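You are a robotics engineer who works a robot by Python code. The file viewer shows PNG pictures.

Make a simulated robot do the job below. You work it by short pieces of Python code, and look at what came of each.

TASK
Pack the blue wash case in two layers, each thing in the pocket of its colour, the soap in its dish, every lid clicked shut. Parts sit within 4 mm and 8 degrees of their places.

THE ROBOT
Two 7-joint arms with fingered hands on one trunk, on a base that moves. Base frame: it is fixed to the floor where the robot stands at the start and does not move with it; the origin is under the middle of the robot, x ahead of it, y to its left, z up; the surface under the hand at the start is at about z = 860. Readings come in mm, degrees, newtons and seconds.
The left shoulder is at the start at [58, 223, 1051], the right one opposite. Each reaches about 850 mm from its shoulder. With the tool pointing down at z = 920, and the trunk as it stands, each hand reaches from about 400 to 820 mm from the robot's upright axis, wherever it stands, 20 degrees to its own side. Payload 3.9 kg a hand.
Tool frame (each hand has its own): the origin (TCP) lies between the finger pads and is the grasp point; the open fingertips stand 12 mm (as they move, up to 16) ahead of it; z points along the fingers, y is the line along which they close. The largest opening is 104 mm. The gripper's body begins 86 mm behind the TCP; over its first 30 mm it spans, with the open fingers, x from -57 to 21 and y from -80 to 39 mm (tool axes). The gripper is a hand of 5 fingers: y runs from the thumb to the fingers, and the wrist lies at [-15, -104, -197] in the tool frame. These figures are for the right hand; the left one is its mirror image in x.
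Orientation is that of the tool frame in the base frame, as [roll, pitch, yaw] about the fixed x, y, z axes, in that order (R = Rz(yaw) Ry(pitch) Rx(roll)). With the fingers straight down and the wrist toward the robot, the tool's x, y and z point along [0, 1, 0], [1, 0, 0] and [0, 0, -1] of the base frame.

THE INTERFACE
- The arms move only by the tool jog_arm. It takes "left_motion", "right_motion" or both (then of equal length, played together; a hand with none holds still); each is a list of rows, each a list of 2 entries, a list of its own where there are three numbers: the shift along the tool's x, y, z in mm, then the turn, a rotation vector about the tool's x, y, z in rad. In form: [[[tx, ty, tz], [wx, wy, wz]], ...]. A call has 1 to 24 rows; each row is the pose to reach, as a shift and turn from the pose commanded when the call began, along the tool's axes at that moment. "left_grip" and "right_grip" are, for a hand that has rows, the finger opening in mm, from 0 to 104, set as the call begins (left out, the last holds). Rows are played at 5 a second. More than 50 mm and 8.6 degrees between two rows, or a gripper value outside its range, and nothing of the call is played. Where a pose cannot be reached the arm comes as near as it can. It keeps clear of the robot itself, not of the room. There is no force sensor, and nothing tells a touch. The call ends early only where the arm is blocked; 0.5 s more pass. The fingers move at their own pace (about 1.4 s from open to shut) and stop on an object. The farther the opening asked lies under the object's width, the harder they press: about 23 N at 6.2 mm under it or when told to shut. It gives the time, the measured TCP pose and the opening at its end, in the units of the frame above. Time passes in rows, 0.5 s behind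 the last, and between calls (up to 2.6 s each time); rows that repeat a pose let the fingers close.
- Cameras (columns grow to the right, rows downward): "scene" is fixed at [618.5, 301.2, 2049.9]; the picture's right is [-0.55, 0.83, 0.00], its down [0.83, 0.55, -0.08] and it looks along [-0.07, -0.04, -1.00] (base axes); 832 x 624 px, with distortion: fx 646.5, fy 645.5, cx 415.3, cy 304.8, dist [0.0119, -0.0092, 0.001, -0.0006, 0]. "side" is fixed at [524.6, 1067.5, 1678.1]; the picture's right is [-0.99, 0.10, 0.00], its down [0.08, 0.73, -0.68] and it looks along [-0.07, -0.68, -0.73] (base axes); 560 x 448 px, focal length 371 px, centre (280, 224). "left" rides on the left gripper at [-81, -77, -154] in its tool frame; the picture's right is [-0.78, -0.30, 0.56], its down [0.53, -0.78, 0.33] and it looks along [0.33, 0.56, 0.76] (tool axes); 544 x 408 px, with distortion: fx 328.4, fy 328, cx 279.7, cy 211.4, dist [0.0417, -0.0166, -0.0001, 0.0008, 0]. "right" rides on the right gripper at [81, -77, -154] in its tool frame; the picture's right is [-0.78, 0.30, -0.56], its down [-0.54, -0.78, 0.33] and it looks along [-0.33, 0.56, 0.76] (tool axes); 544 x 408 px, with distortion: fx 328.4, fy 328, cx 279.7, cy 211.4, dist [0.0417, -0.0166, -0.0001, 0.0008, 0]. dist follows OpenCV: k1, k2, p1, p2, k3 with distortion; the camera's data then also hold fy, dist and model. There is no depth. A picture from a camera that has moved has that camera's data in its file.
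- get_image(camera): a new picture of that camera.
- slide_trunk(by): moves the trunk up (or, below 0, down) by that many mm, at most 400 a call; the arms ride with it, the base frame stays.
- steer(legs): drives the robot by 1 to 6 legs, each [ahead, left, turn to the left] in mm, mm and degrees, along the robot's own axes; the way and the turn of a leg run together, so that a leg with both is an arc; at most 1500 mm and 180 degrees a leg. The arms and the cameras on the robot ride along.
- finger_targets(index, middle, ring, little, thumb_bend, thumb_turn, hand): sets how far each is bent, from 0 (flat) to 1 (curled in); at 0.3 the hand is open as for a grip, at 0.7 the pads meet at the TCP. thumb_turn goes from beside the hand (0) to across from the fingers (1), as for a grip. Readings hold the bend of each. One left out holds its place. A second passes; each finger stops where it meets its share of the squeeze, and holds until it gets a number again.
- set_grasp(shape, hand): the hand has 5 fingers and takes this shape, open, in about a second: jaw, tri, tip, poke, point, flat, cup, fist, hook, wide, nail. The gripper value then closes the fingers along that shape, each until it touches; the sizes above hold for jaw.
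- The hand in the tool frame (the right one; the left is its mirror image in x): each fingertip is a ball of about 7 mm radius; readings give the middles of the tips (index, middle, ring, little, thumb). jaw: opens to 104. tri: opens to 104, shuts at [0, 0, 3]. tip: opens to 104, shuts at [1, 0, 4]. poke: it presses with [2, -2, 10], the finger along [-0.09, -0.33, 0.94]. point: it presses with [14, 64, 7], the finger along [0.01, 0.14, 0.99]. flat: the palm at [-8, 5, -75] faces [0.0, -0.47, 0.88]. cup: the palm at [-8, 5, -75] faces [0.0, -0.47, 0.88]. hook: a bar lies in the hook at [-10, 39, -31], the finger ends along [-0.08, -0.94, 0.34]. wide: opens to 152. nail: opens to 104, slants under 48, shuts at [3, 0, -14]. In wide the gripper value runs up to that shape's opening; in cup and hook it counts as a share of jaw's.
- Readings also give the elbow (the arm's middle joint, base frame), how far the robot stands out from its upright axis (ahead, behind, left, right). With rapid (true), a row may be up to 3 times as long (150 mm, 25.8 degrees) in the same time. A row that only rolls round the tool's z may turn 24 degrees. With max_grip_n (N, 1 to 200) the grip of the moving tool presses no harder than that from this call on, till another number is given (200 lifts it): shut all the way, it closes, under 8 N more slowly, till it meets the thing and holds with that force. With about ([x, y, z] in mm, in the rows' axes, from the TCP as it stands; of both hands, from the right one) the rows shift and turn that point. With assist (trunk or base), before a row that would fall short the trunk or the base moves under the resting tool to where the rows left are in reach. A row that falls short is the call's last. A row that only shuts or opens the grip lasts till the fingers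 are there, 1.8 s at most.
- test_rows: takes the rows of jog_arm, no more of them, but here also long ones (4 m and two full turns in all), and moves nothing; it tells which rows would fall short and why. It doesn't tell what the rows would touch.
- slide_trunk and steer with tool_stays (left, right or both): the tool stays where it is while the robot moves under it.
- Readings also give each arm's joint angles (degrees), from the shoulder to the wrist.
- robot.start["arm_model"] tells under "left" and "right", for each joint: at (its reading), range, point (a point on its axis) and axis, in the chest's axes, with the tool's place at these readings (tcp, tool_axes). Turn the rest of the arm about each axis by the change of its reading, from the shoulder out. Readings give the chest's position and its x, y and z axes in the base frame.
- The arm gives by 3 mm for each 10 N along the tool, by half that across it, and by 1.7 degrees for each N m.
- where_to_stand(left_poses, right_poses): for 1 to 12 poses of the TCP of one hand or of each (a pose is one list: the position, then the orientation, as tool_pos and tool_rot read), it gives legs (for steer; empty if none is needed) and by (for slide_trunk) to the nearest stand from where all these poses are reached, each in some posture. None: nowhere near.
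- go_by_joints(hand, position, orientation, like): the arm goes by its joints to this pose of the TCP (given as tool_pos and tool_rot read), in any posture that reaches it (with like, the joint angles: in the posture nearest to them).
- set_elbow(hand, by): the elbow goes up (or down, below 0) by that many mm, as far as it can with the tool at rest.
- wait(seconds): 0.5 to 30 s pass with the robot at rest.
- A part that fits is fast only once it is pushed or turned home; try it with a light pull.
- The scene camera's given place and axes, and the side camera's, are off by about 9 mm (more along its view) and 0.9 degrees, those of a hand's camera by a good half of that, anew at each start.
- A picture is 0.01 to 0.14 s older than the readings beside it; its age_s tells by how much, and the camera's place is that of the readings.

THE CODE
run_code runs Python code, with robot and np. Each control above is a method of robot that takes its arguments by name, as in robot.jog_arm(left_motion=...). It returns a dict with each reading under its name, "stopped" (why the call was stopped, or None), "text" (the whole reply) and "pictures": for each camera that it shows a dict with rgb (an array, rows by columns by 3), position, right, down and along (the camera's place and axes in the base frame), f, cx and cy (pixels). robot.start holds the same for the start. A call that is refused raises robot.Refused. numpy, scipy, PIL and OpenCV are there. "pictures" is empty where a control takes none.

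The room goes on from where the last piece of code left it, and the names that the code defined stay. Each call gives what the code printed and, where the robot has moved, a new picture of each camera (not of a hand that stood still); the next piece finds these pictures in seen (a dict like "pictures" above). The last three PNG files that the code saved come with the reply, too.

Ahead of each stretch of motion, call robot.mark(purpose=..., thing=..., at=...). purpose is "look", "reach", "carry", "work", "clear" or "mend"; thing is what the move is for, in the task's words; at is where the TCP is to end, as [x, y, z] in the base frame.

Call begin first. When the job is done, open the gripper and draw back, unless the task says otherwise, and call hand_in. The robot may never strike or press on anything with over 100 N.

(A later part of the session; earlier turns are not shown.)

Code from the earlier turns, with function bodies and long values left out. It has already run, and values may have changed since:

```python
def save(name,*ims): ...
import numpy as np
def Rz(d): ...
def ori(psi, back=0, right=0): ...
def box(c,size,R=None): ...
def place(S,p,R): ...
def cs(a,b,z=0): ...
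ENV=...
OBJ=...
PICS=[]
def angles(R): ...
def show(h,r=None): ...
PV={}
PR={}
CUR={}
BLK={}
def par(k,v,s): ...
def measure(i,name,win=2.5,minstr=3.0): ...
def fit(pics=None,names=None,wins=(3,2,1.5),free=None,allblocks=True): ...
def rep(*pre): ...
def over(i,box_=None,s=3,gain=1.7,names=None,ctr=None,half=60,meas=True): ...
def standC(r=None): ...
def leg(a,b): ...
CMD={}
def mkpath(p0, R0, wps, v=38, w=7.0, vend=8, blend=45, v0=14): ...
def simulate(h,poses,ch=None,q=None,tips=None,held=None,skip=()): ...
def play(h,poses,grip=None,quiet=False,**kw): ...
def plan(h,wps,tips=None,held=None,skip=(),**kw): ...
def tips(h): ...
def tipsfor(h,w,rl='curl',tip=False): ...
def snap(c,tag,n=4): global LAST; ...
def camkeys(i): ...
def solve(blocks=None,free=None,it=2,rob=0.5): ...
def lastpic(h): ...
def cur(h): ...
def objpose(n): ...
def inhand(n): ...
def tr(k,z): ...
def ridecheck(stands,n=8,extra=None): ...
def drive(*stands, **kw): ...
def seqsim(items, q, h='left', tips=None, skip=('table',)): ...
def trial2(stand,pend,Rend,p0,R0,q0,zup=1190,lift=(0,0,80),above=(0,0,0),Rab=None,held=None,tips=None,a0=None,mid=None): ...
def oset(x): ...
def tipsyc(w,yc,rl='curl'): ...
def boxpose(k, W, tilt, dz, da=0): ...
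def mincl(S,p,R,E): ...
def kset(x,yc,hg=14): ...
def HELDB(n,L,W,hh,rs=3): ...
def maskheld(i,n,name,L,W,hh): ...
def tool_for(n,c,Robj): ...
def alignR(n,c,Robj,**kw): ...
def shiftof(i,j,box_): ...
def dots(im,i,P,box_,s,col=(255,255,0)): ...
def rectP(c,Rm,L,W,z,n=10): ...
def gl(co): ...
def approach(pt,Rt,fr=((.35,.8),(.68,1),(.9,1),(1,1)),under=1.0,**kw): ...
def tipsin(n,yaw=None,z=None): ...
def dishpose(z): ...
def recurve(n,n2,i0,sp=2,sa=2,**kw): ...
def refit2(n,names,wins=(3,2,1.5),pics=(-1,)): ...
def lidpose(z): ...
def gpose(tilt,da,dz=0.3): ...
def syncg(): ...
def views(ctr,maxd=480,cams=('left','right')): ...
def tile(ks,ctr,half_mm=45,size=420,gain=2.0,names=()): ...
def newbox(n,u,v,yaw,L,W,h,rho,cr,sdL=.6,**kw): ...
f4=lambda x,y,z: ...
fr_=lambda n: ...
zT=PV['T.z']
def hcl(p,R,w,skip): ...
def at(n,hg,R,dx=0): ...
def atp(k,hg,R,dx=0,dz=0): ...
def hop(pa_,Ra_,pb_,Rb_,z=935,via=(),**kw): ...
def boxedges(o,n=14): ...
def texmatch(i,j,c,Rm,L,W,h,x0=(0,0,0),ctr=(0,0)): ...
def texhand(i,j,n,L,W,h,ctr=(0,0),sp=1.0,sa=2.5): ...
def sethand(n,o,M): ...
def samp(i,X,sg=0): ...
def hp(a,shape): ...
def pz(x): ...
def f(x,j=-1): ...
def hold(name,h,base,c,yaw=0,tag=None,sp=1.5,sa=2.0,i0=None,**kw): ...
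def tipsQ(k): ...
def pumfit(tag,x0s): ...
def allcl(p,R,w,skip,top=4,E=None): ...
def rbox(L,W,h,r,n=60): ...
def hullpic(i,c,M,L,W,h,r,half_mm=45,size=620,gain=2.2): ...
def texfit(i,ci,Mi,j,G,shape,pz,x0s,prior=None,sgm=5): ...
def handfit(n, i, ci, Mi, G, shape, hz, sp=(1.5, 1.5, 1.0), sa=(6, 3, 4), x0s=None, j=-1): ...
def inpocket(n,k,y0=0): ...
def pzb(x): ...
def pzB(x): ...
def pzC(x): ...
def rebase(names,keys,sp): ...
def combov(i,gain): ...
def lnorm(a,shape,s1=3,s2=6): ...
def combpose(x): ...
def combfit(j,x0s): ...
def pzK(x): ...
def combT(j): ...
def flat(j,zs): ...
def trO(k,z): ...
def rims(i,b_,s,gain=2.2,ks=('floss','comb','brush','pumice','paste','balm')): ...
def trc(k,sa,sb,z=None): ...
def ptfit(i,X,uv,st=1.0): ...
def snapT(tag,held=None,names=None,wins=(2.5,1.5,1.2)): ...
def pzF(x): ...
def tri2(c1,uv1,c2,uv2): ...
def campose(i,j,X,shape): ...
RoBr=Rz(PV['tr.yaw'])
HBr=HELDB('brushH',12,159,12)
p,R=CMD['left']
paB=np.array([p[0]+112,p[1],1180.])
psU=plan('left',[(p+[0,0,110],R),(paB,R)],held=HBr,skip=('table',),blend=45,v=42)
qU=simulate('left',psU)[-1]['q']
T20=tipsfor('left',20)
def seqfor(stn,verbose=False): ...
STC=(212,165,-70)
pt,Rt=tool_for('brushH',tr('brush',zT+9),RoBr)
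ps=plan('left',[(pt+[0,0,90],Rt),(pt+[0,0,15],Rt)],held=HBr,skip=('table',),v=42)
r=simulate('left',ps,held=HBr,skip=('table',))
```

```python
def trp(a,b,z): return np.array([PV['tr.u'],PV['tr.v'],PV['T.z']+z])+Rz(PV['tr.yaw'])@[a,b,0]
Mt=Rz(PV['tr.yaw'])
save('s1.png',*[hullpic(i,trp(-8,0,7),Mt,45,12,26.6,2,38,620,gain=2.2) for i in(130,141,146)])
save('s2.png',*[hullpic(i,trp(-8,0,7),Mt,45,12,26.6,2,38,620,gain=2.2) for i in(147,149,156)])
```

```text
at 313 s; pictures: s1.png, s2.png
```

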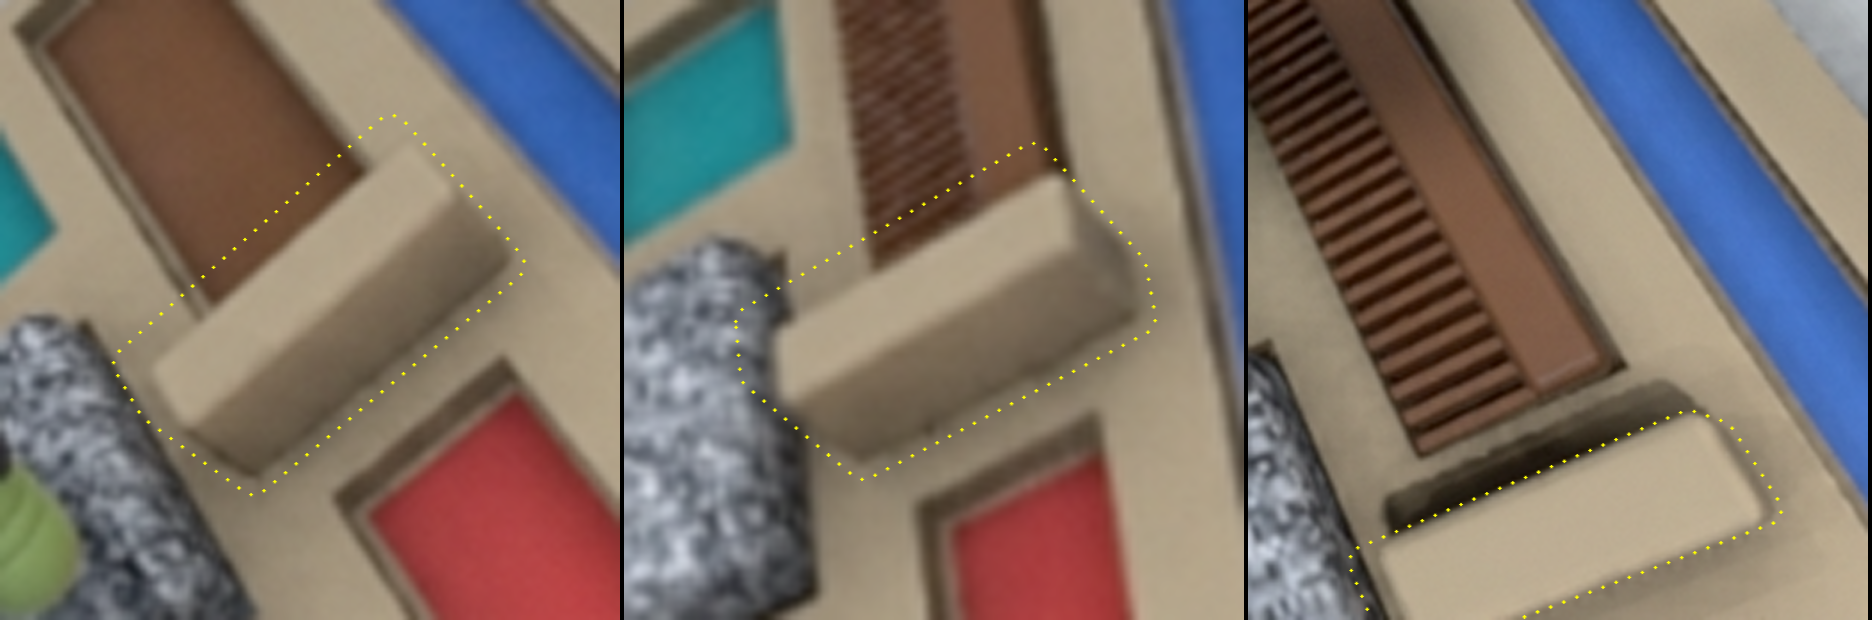

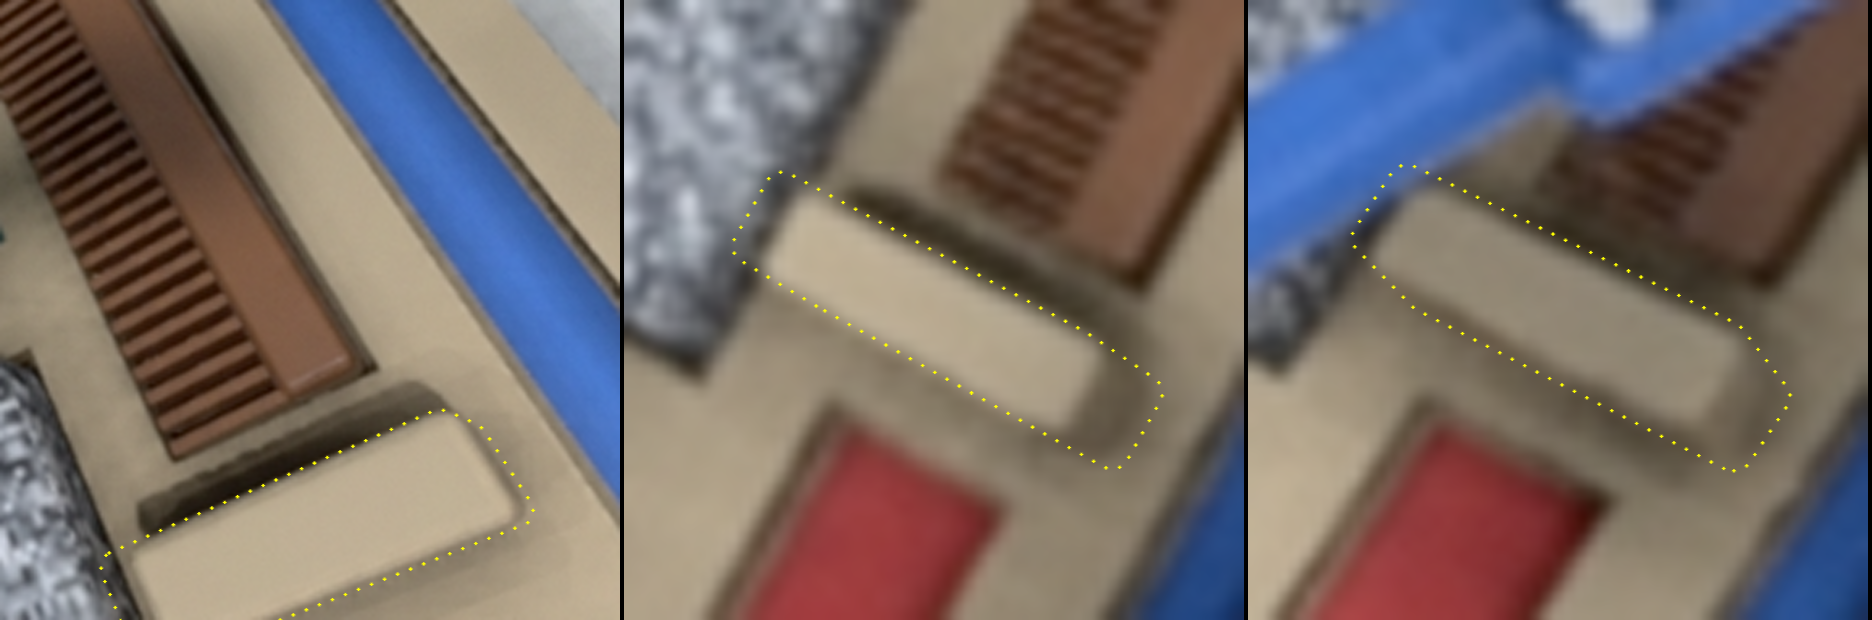

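```python
CUR['th']=dict(fr=('pl','tr.u','tr.v','tr.yaw'),u=par('th.a',-8,2),v=par('th.b',0,1),L=par('th.L',40,2),W=par('th.W',12,1),z0=('T.z','tr.h'),z1=('T.z',par('th.h',29.7,2)),rho=1.0,cr=3,mode='top',own=('tray','trayh','combT','pumiceT'),lw=1,sig=.4,pol=(1,1,1),t=(130,1e9))
fit(pics=[130,141,146,147,149],names=['th'],wins=(2.5,1.5,1.2),free=lambda k:k.startswith('th.'),allblocks=False);rep('th')
save('s1.png',*[hullpic(i,trp(PV['th.a'],PV['th.b'],8),Mt,PV['th.L'],PV['th.W'],PV['th.h']-8,1,38,620,gain=2.2) for i in(130,141,146)])
```

```text
th.a=-8.76(0.10) b=-0.24(0.04) L=42.05(0.19) W=11.71(0.08) h=27.39(0.15)
at 313 s; pictures: s1.png
```

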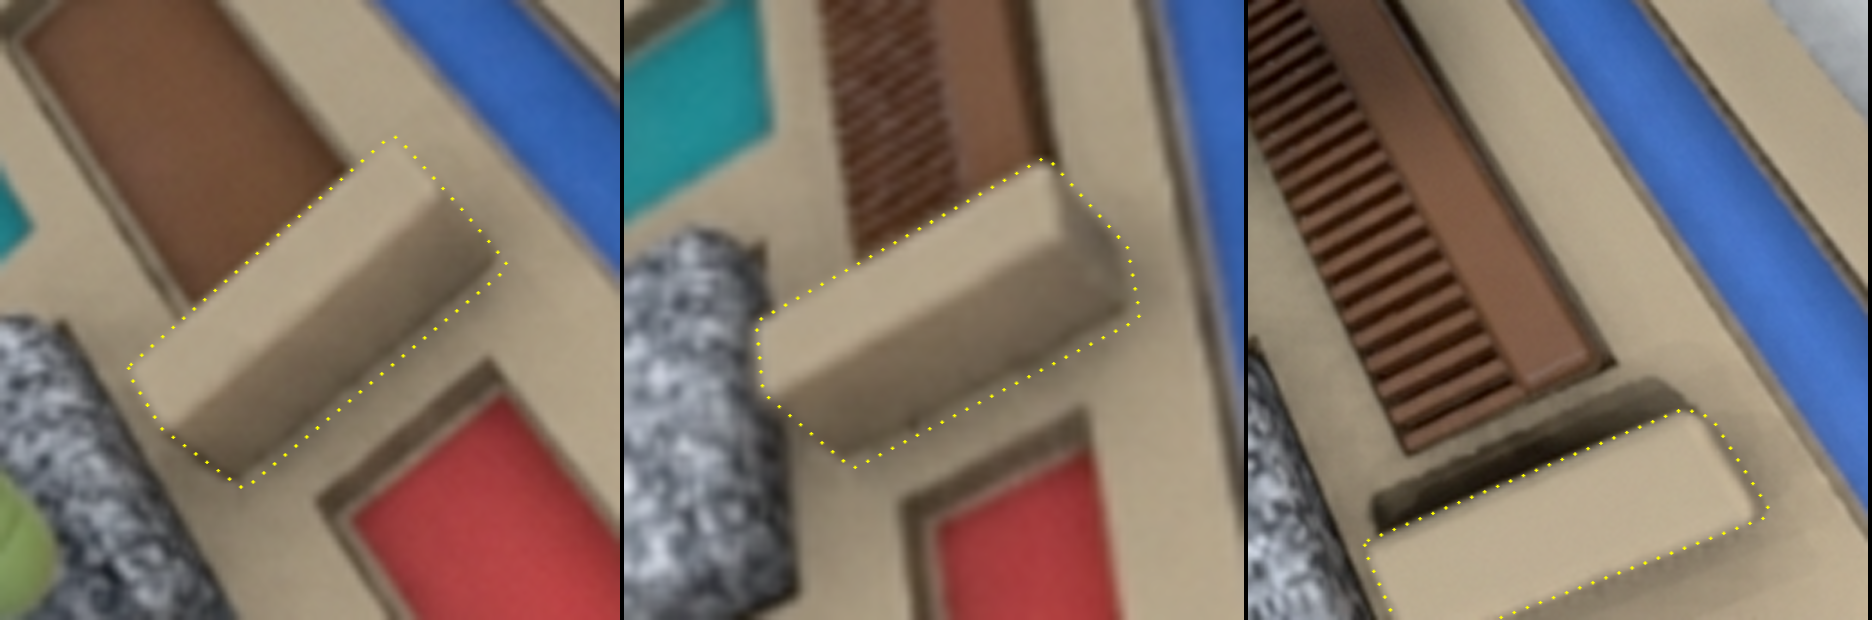

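```python
OBJ['trayh']=box(trp(-8.4,-.1,18.7),[41.5,12,18.4],Mt);OBJ['tray']=box(trp(0,0,4.83),[128.5,208.5,9.66],Mt);EE={**ENV,**OBJ}
play('left',ps)
actT=['tray','Qpaste','Qpaste_r','Qbrush','Qbrush_r','tealR','th','bar1']
snap('left','brush_over');tips('left');measure(-1,'tray',3);maskheld(-1,'brushH','brushHeld',14,161,14)
fit(pics=[-1],names=actT,wins=(4,2.5,1.5));rep('tr',f'pic{len(PICS)-1}');inpocket('brushH','brush')
save('s1.png',rims(-1,(190,60,544,408),4.4))
```

```text
left p [ 775.4 -195.8  896.7] ang [1.1 0.4 0.1] w 9.5 q [  84   46 -112   80   54  -78  119] elb [ 717.   82. 1231.] clr (64.3, 'board', 3)
   lag [-1.14  0.32 -0.77] [-0.03  0.01 -0.15]
left bend [0.68, 0.68, 1.0, 1.0, 0.65, 1.0] tips [[-10.1, 10.1, 3.5], [9.4, 10.8, 3.0], [24.3, -4.1, -65.1], [36.7, -5.5, -70.3], [0.2, -13.5, 2.5]] w 9.5
tr.u=819.69(0.09) v=-222.15(0.10) yaw=1.46(0.03) h=9.68(0.04) L=128.56(0.04) W=208.56(0.08)
pic157.0=0.66(0.25) 1=0.27(0.23) 2=1.34(0.16) 3=0.01(0.06) 4=-0.05(0.06) 5=-0.11(0.05)
in tray frame [-0.1   0.02 23.01] [ 0.1 -0.   0. ]
  tips [[12.6, 17.2, 32.9], [13.4, 36.7, 33.4], [-11.0, 27.6, 33.7]] [1.28 0.46 0.19]
at 316 s; pictures: scene, left, side, s1.png
```

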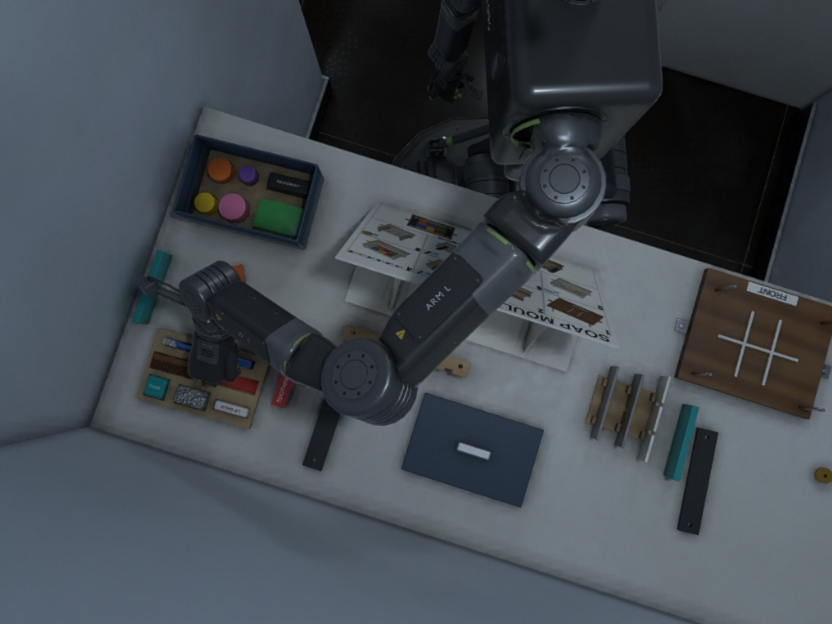

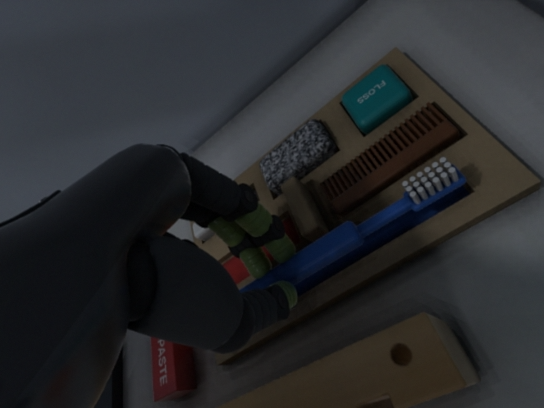

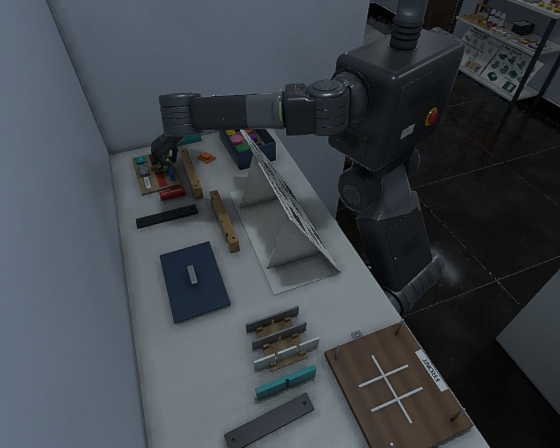

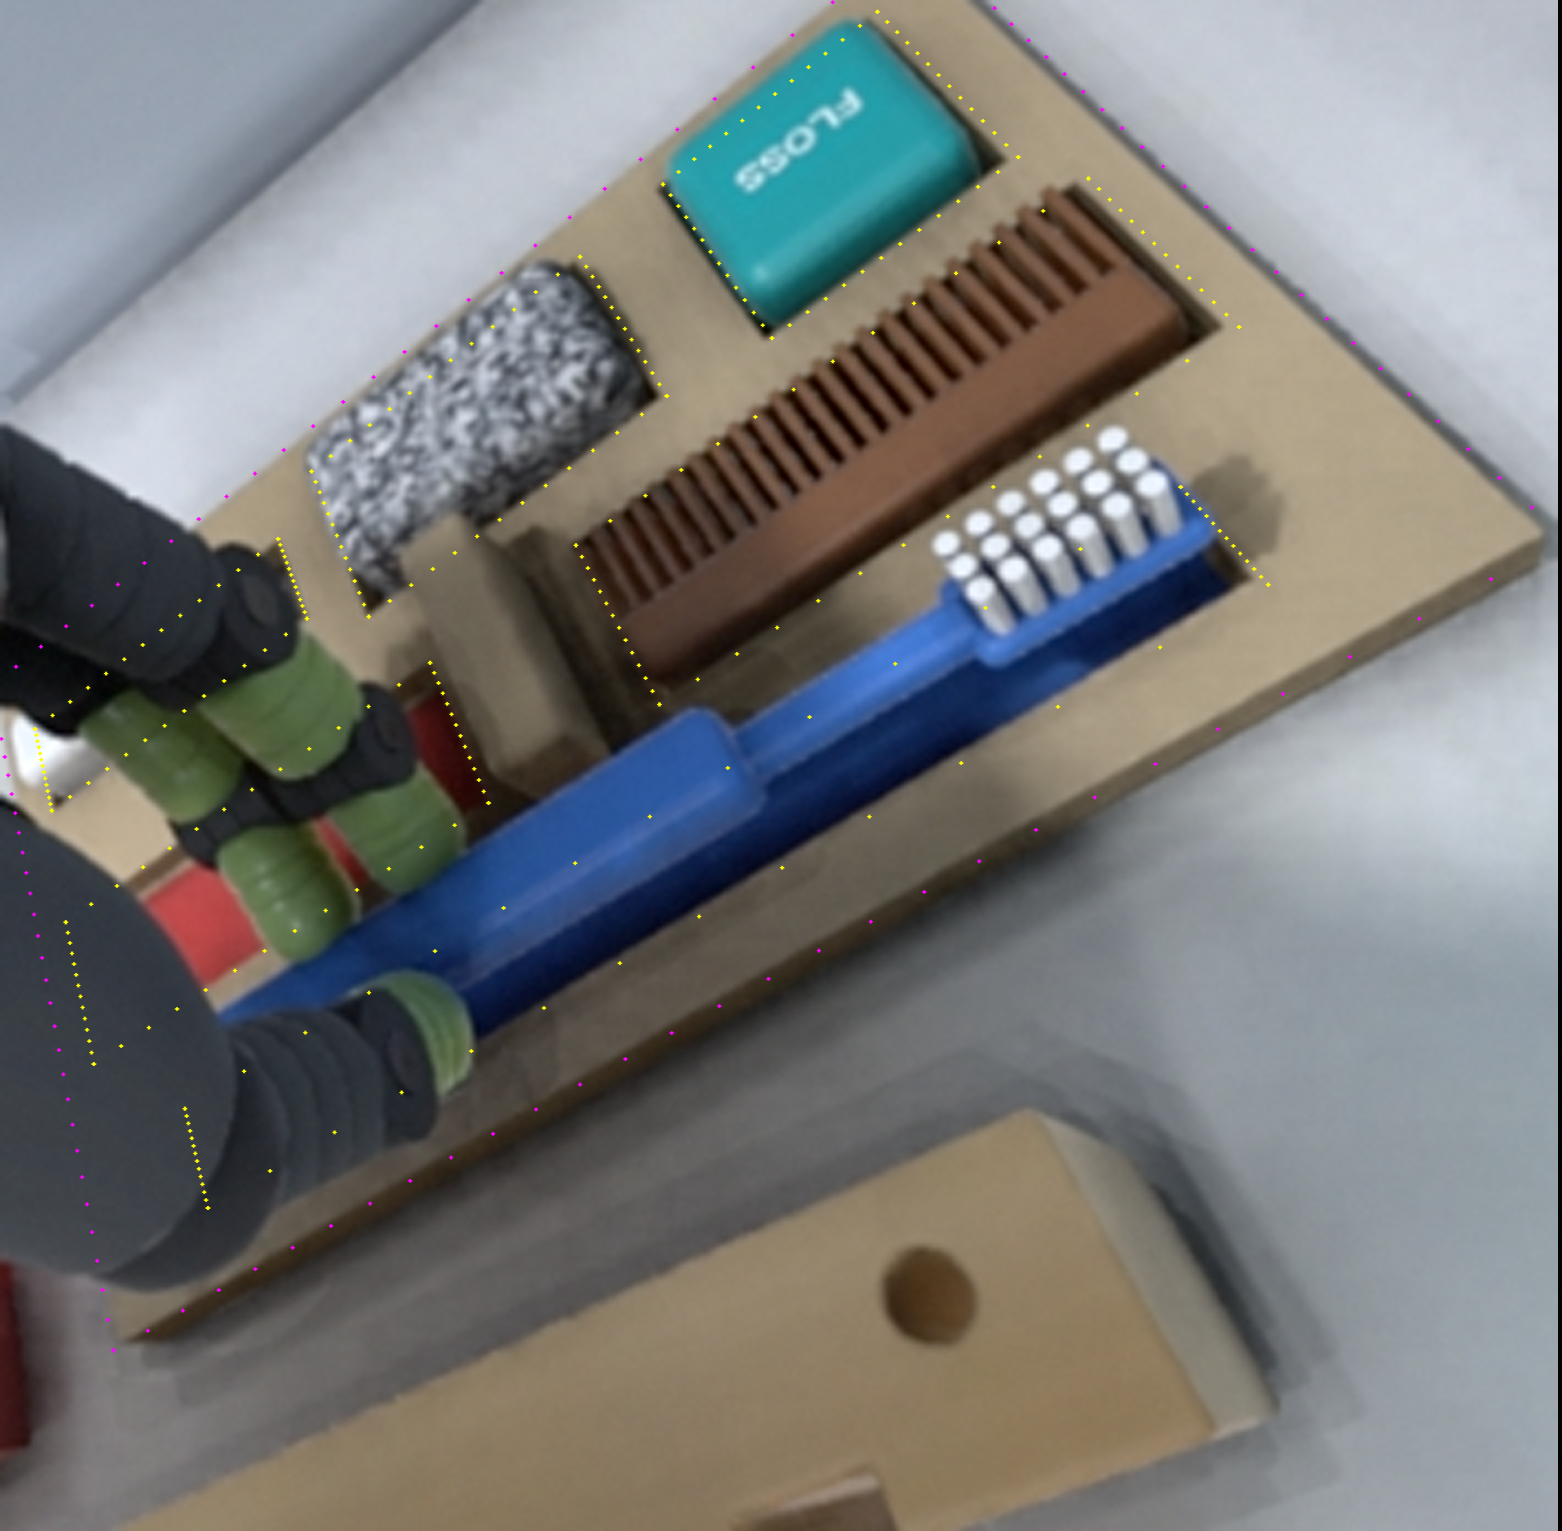

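```python
for b in [b for b in BLK if b[0] in(156,157) and 'H' not in b[1]]:BLK.pop(b)
solve();rep('tr')
uv=np.array([[1544,533],[1224,327],[1074,183],[1253,579],[1006,159],[768,335],[659,188],[660,398],[368,612],[116,1338]])/4.4+[189.5,59.5]
ptfit(-1,[trc('tray',-1,-1),trc('comb',-1,-1),trc('comb',1,-1),trc('brush',-1,-1),trc('floss',-1,-1),trc('floss',-1,1),trc('floss',1,1),trc('pumice',-1,-1),trc('pumice',-1,1),trc('tray',-1,1)],uv,st=2)
for k in('comb','floss','pumice'):
    CUR['N'+k]={**CUR['Q'+k],'t':(157,1e9),'own':('tray',k+'T'),'lw':1,'pol':(-1,-1,-1)}
actT=['tray','Qpaste','Qpaste_r','Qbrush','Qbrush_r','Ncomb','Nfloss','Npumice']
fit(pics=[-1],names=actT,wins=(1.5,1.2),free=lambda k:k.startswith('pic'),allblocks=False);rep(f'pic{len(PICS)-1}');inpocket('brushH','brush')
save('s1.png',rims(-1,(190,60,544,408),2.7),over(-1,(190,60,544,408),2.7,gain=2.2))
```

```text
tr.u=819.56(0.10) v=-222.21(0.10) yaw=1.47(0.03) h=9.67(0.04) L=128.55(0.04) W=208.52(0.08)
[ 1.01  1.31 -1.38 -0.07 -0.03 -0.11] [-0.5  0.1  0.  -0.1  0.7 -0.6 -0.2  0.2  0.5  0.1 -0.5  0.7 -0.1 -0.4  0.5 -0.6 -0.   0.4 -0.1  0.1]
pic157.0=0.92(0.29) 1=1.32(0.22) 2=-1.40(0.22) 3=-0.16(0.06) 4=-0.01(0.06) 5=-0.24(0.05)
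in tray frame [-1.91 -0.58 24.79] [ 0.1 -0.2 -0.2]
  tips [[10.9, 16.5, 34.7], [11.7, 36.0, 35.3], [-12.7, 27.0, 35.5]] [1.1  0.57 0.24]
at 316 s; pictures: s1.png
```

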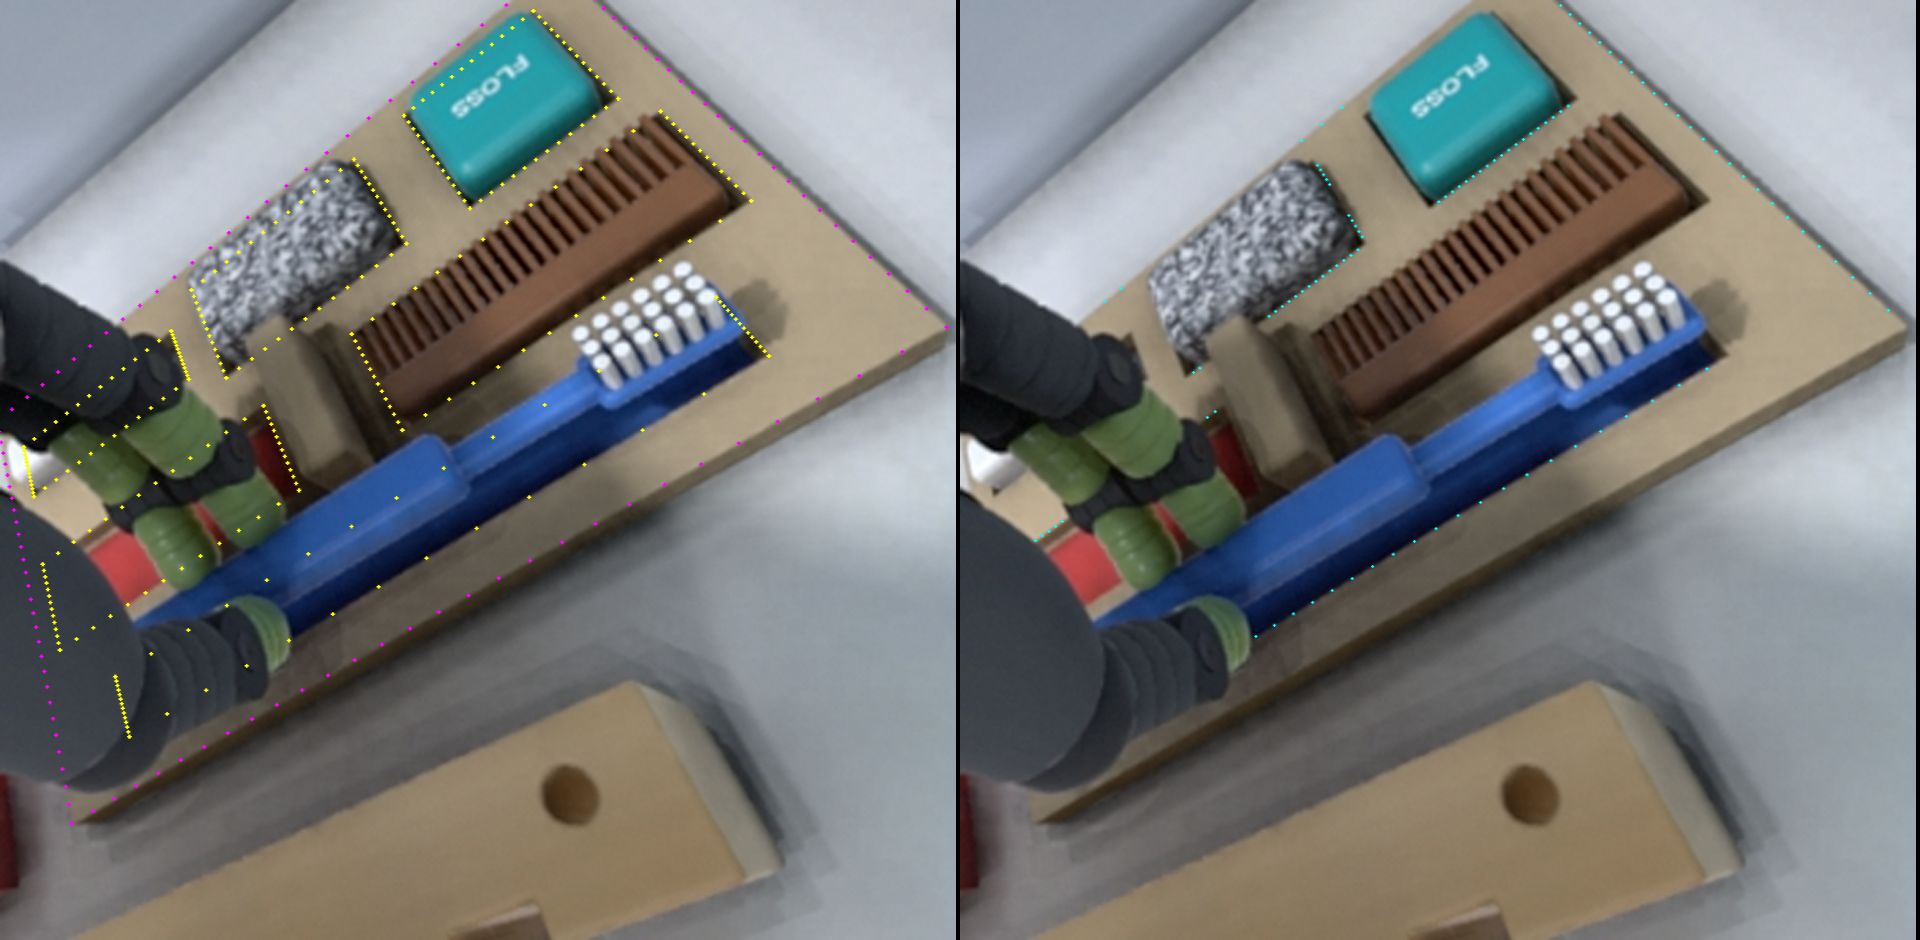

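```python
o,M=inhand('brushH');sethand('brushH',o+[0,.5,0],M)
pt,Rt=tool_for('brushH',tr('brush',zT+9),Rz(PV['tr.yaw']+0.15));pt[2]=PV['T.z']+23.0;pt[0]-=0.7
approach(pt,Rt,fr=((.4,.8),(.78,1),(1,1)),under=0.5)
def snapT(tag,held=None,names=None,wins=(2.5,1.5,1.2)):
    j=lastpic('left');snap('left',tag);i=len(PICS)-1;ks=camkeys(i)[6:]
    for k,k0 in zip(ks,camkeys(j)[6:]):PV[k]=PV[k0]
    for k in ks[:3]:PR[k]=(PV[k]*.7,.8)
    measure(-1,'tray',3)
    if held:maskheld(-1,*held)
    fit(pics=[-1],names=names or actT,wins=wins,free=lambda k:k.startswith('pic'),allblocks=False);rep(f'pic{i}')
snapT('brush_low',('brushH','brushHeld',14,161,14));tips('left');inpocket('brushH','brush');print(cur('left')[0][2]-PV['T.z'])
b_=(230,140,490,320);im=rims(-1,b_,7,gain=2.8);c,M=objpose('brushH');im=dots(im,-1,rectP(c,M,11.7,158.8,0,24),b_,7,(0,255,0))
save('s1.png',im)
```

```text
d [  0.59   0.65 -15.64] [-0.11  0.16  0.3 ]
left p [ 778.4 -196.4  883.2] ang [1.7 0.6 0.1] w 9.5 q [  82   45 -112   79   53  -77  120] elb [ 718.   82. 1222.] clr (59.8, 'board', 3)
   lag [ 1.33 -0.89  1.37] [ 0.09 -0.35  0.14]
pic158.0=0.67(0.31) 1=1.40(0.21) 2=-1.36(0.22) 3=-0.10(0.06) 4=-0.03(0.07) 5=-0.17(0.05)
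left bend [0.68, 0.68, 1.0, 1.0, 0.65, 1.0] tips [[-10.1, 10.1, 3.5], [9.4, 10.8, 3.0], [24.3, -4.1, -65.1], [36.7, -5.5, -70.3], [0.2, -13.5, 2.5]] w 9.5
in tray frame [0.49 0.74 9.52] [ 0.  -0.2  0.3]
  tips [[12.6, 18.0, 19.4], [13.3, 37.5, 20.0], [-11.0, 28.2, 20.2]] [1.54 0.58 0.15]
22.816550814853827
at 317 s; pictures: scene, left, side, s1.png
```

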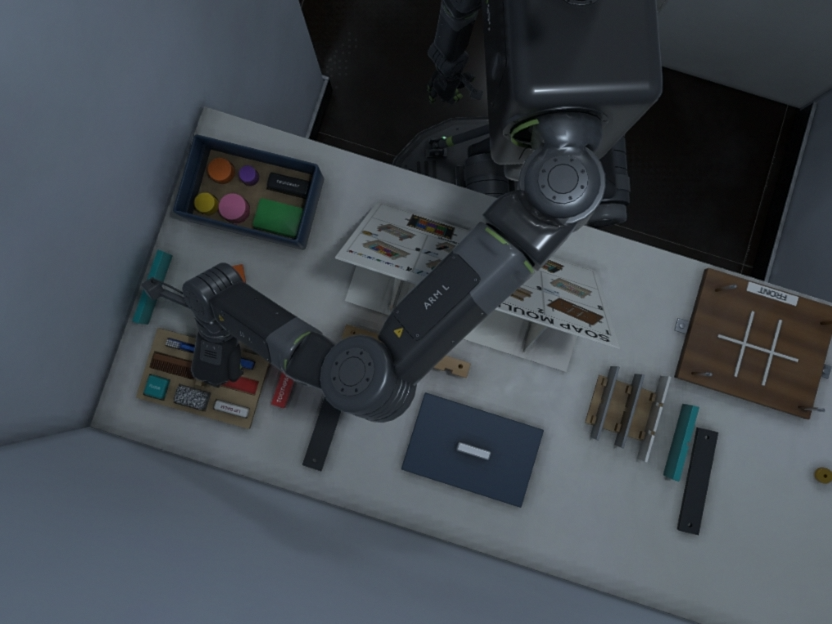

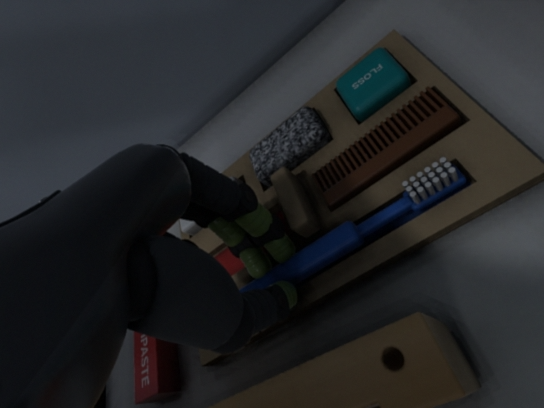

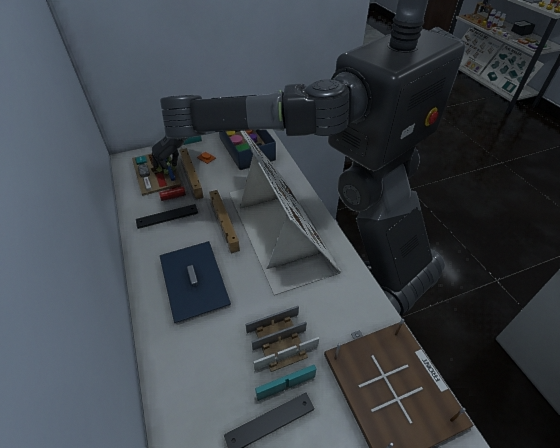

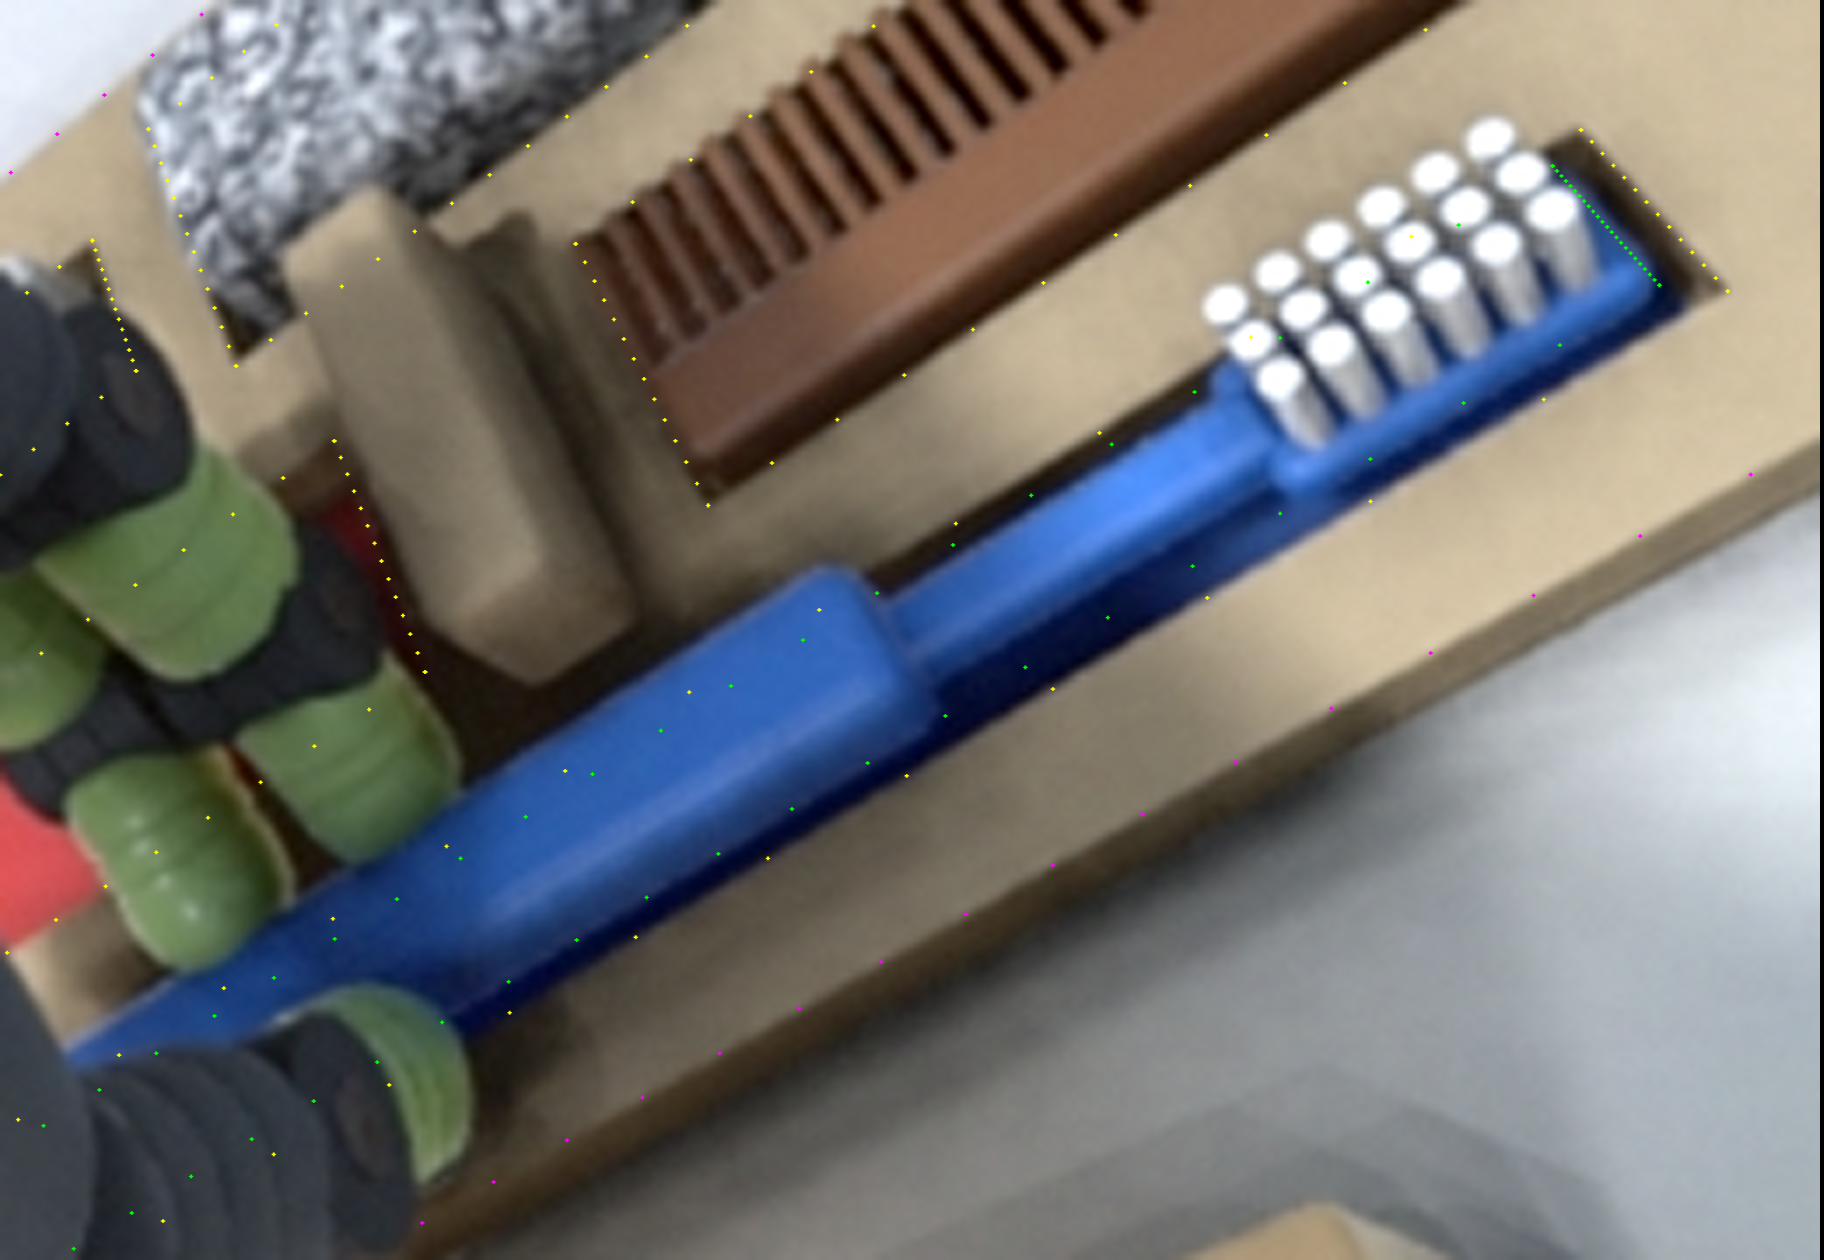

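```python
import inspect
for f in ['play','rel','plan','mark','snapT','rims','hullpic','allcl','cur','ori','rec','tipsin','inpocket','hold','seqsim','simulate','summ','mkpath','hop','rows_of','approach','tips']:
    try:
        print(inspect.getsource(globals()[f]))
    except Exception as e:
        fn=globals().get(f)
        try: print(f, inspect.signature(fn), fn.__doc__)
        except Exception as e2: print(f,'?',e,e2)
print(cur('left'))
print(list(OBJ.keys()))
print(list(ENV.keys()))
```

```text
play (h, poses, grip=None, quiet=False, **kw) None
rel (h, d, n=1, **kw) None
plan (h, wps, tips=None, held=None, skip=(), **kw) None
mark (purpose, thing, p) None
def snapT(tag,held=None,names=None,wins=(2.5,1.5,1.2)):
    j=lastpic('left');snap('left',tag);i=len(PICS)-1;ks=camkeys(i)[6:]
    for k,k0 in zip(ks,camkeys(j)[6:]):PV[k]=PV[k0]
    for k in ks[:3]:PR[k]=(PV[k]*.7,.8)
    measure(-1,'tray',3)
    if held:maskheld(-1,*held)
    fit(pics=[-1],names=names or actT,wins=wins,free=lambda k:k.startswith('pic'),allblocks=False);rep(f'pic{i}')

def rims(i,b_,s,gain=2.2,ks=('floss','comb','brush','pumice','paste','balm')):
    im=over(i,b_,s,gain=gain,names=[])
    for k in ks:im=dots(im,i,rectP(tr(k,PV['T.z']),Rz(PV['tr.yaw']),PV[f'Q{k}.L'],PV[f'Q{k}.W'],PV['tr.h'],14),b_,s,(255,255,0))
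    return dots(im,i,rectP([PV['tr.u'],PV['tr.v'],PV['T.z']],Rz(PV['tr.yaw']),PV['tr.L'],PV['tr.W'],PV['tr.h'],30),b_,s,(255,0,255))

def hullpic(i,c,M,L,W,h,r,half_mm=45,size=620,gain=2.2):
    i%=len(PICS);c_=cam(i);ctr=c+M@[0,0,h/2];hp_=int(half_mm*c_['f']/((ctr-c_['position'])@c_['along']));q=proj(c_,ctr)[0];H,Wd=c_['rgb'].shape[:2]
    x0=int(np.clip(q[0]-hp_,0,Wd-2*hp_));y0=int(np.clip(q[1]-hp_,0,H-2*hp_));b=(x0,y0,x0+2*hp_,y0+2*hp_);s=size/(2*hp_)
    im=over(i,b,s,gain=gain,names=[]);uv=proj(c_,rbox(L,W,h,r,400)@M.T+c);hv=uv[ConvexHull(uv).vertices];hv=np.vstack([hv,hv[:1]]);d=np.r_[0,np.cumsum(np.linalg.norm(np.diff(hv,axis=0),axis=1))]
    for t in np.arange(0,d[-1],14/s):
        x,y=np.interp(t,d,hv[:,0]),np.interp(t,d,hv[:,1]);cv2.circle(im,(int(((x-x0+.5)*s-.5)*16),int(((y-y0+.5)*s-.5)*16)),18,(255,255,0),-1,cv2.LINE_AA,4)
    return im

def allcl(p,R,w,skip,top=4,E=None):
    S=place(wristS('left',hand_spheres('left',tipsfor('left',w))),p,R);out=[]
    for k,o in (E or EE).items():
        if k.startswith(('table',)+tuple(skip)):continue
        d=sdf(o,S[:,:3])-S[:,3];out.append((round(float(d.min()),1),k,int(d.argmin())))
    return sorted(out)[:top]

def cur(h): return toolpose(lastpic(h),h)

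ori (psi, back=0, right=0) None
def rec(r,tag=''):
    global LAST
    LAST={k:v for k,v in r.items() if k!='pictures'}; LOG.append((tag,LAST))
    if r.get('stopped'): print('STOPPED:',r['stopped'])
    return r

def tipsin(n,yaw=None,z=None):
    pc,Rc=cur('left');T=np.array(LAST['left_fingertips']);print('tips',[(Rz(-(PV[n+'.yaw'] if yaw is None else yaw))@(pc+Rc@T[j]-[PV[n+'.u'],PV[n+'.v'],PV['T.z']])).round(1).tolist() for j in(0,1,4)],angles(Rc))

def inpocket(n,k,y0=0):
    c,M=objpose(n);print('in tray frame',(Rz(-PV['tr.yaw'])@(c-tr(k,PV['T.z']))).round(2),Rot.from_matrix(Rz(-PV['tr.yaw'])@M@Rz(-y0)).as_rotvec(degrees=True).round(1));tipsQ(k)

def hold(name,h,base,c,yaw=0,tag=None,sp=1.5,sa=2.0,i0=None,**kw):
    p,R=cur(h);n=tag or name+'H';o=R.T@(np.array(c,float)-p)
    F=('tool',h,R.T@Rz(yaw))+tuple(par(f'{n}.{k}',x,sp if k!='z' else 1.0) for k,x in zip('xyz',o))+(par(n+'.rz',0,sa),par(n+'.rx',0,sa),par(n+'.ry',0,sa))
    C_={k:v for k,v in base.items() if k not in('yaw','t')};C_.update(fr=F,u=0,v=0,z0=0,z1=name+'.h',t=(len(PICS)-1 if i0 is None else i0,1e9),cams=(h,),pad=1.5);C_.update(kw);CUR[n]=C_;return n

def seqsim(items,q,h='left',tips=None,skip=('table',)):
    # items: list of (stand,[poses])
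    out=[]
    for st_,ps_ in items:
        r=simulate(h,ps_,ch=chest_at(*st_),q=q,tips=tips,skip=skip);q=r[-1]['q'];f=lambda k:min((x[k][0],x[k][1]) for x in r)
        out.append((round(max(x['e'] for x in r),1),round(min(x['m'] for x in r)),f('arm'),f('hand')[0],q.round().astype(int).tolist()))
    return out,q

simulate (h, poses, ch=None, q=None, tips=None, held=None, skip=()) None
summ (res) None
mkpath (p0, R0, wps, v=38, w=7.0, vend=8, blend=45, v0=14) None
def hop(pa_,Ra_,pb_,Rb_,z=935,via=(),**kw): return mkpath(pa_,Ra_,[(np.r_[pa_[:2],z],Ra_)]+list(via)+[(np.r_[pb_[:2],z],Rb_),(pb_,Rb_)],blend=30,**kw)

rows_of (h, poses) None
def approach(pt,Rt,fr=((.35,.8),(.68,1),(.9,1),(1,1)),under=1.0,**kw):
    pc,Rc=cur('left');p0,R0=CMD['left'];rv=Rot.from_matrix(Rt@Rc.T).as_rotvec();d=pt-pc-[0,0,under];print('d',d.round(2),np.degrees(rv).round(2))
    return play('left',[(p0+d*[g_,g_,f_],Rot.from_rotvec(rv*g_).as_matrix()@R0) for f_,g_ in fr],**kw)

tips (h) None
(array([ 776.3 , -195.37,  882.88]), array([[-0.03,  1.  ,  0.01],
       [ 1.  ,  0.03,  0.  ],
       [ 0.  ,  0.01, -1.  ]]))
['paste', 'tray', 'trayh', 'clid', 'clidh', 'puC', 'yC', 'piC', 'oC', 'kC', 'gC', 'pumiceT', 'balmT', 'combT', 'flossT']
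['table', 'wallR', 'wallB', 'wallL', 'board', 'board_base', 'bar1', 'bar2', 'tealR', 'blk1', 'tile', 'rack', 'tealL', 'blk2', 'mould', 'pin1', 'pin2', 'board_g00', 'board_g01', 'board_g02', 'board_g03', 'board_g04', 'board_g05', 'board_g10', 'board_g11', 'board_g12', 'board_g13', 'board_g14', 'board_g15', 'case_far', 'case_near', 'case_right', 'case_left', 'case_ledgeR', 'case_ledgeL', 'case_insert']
at 317 s; pictures: none, as the robot has not moved
```

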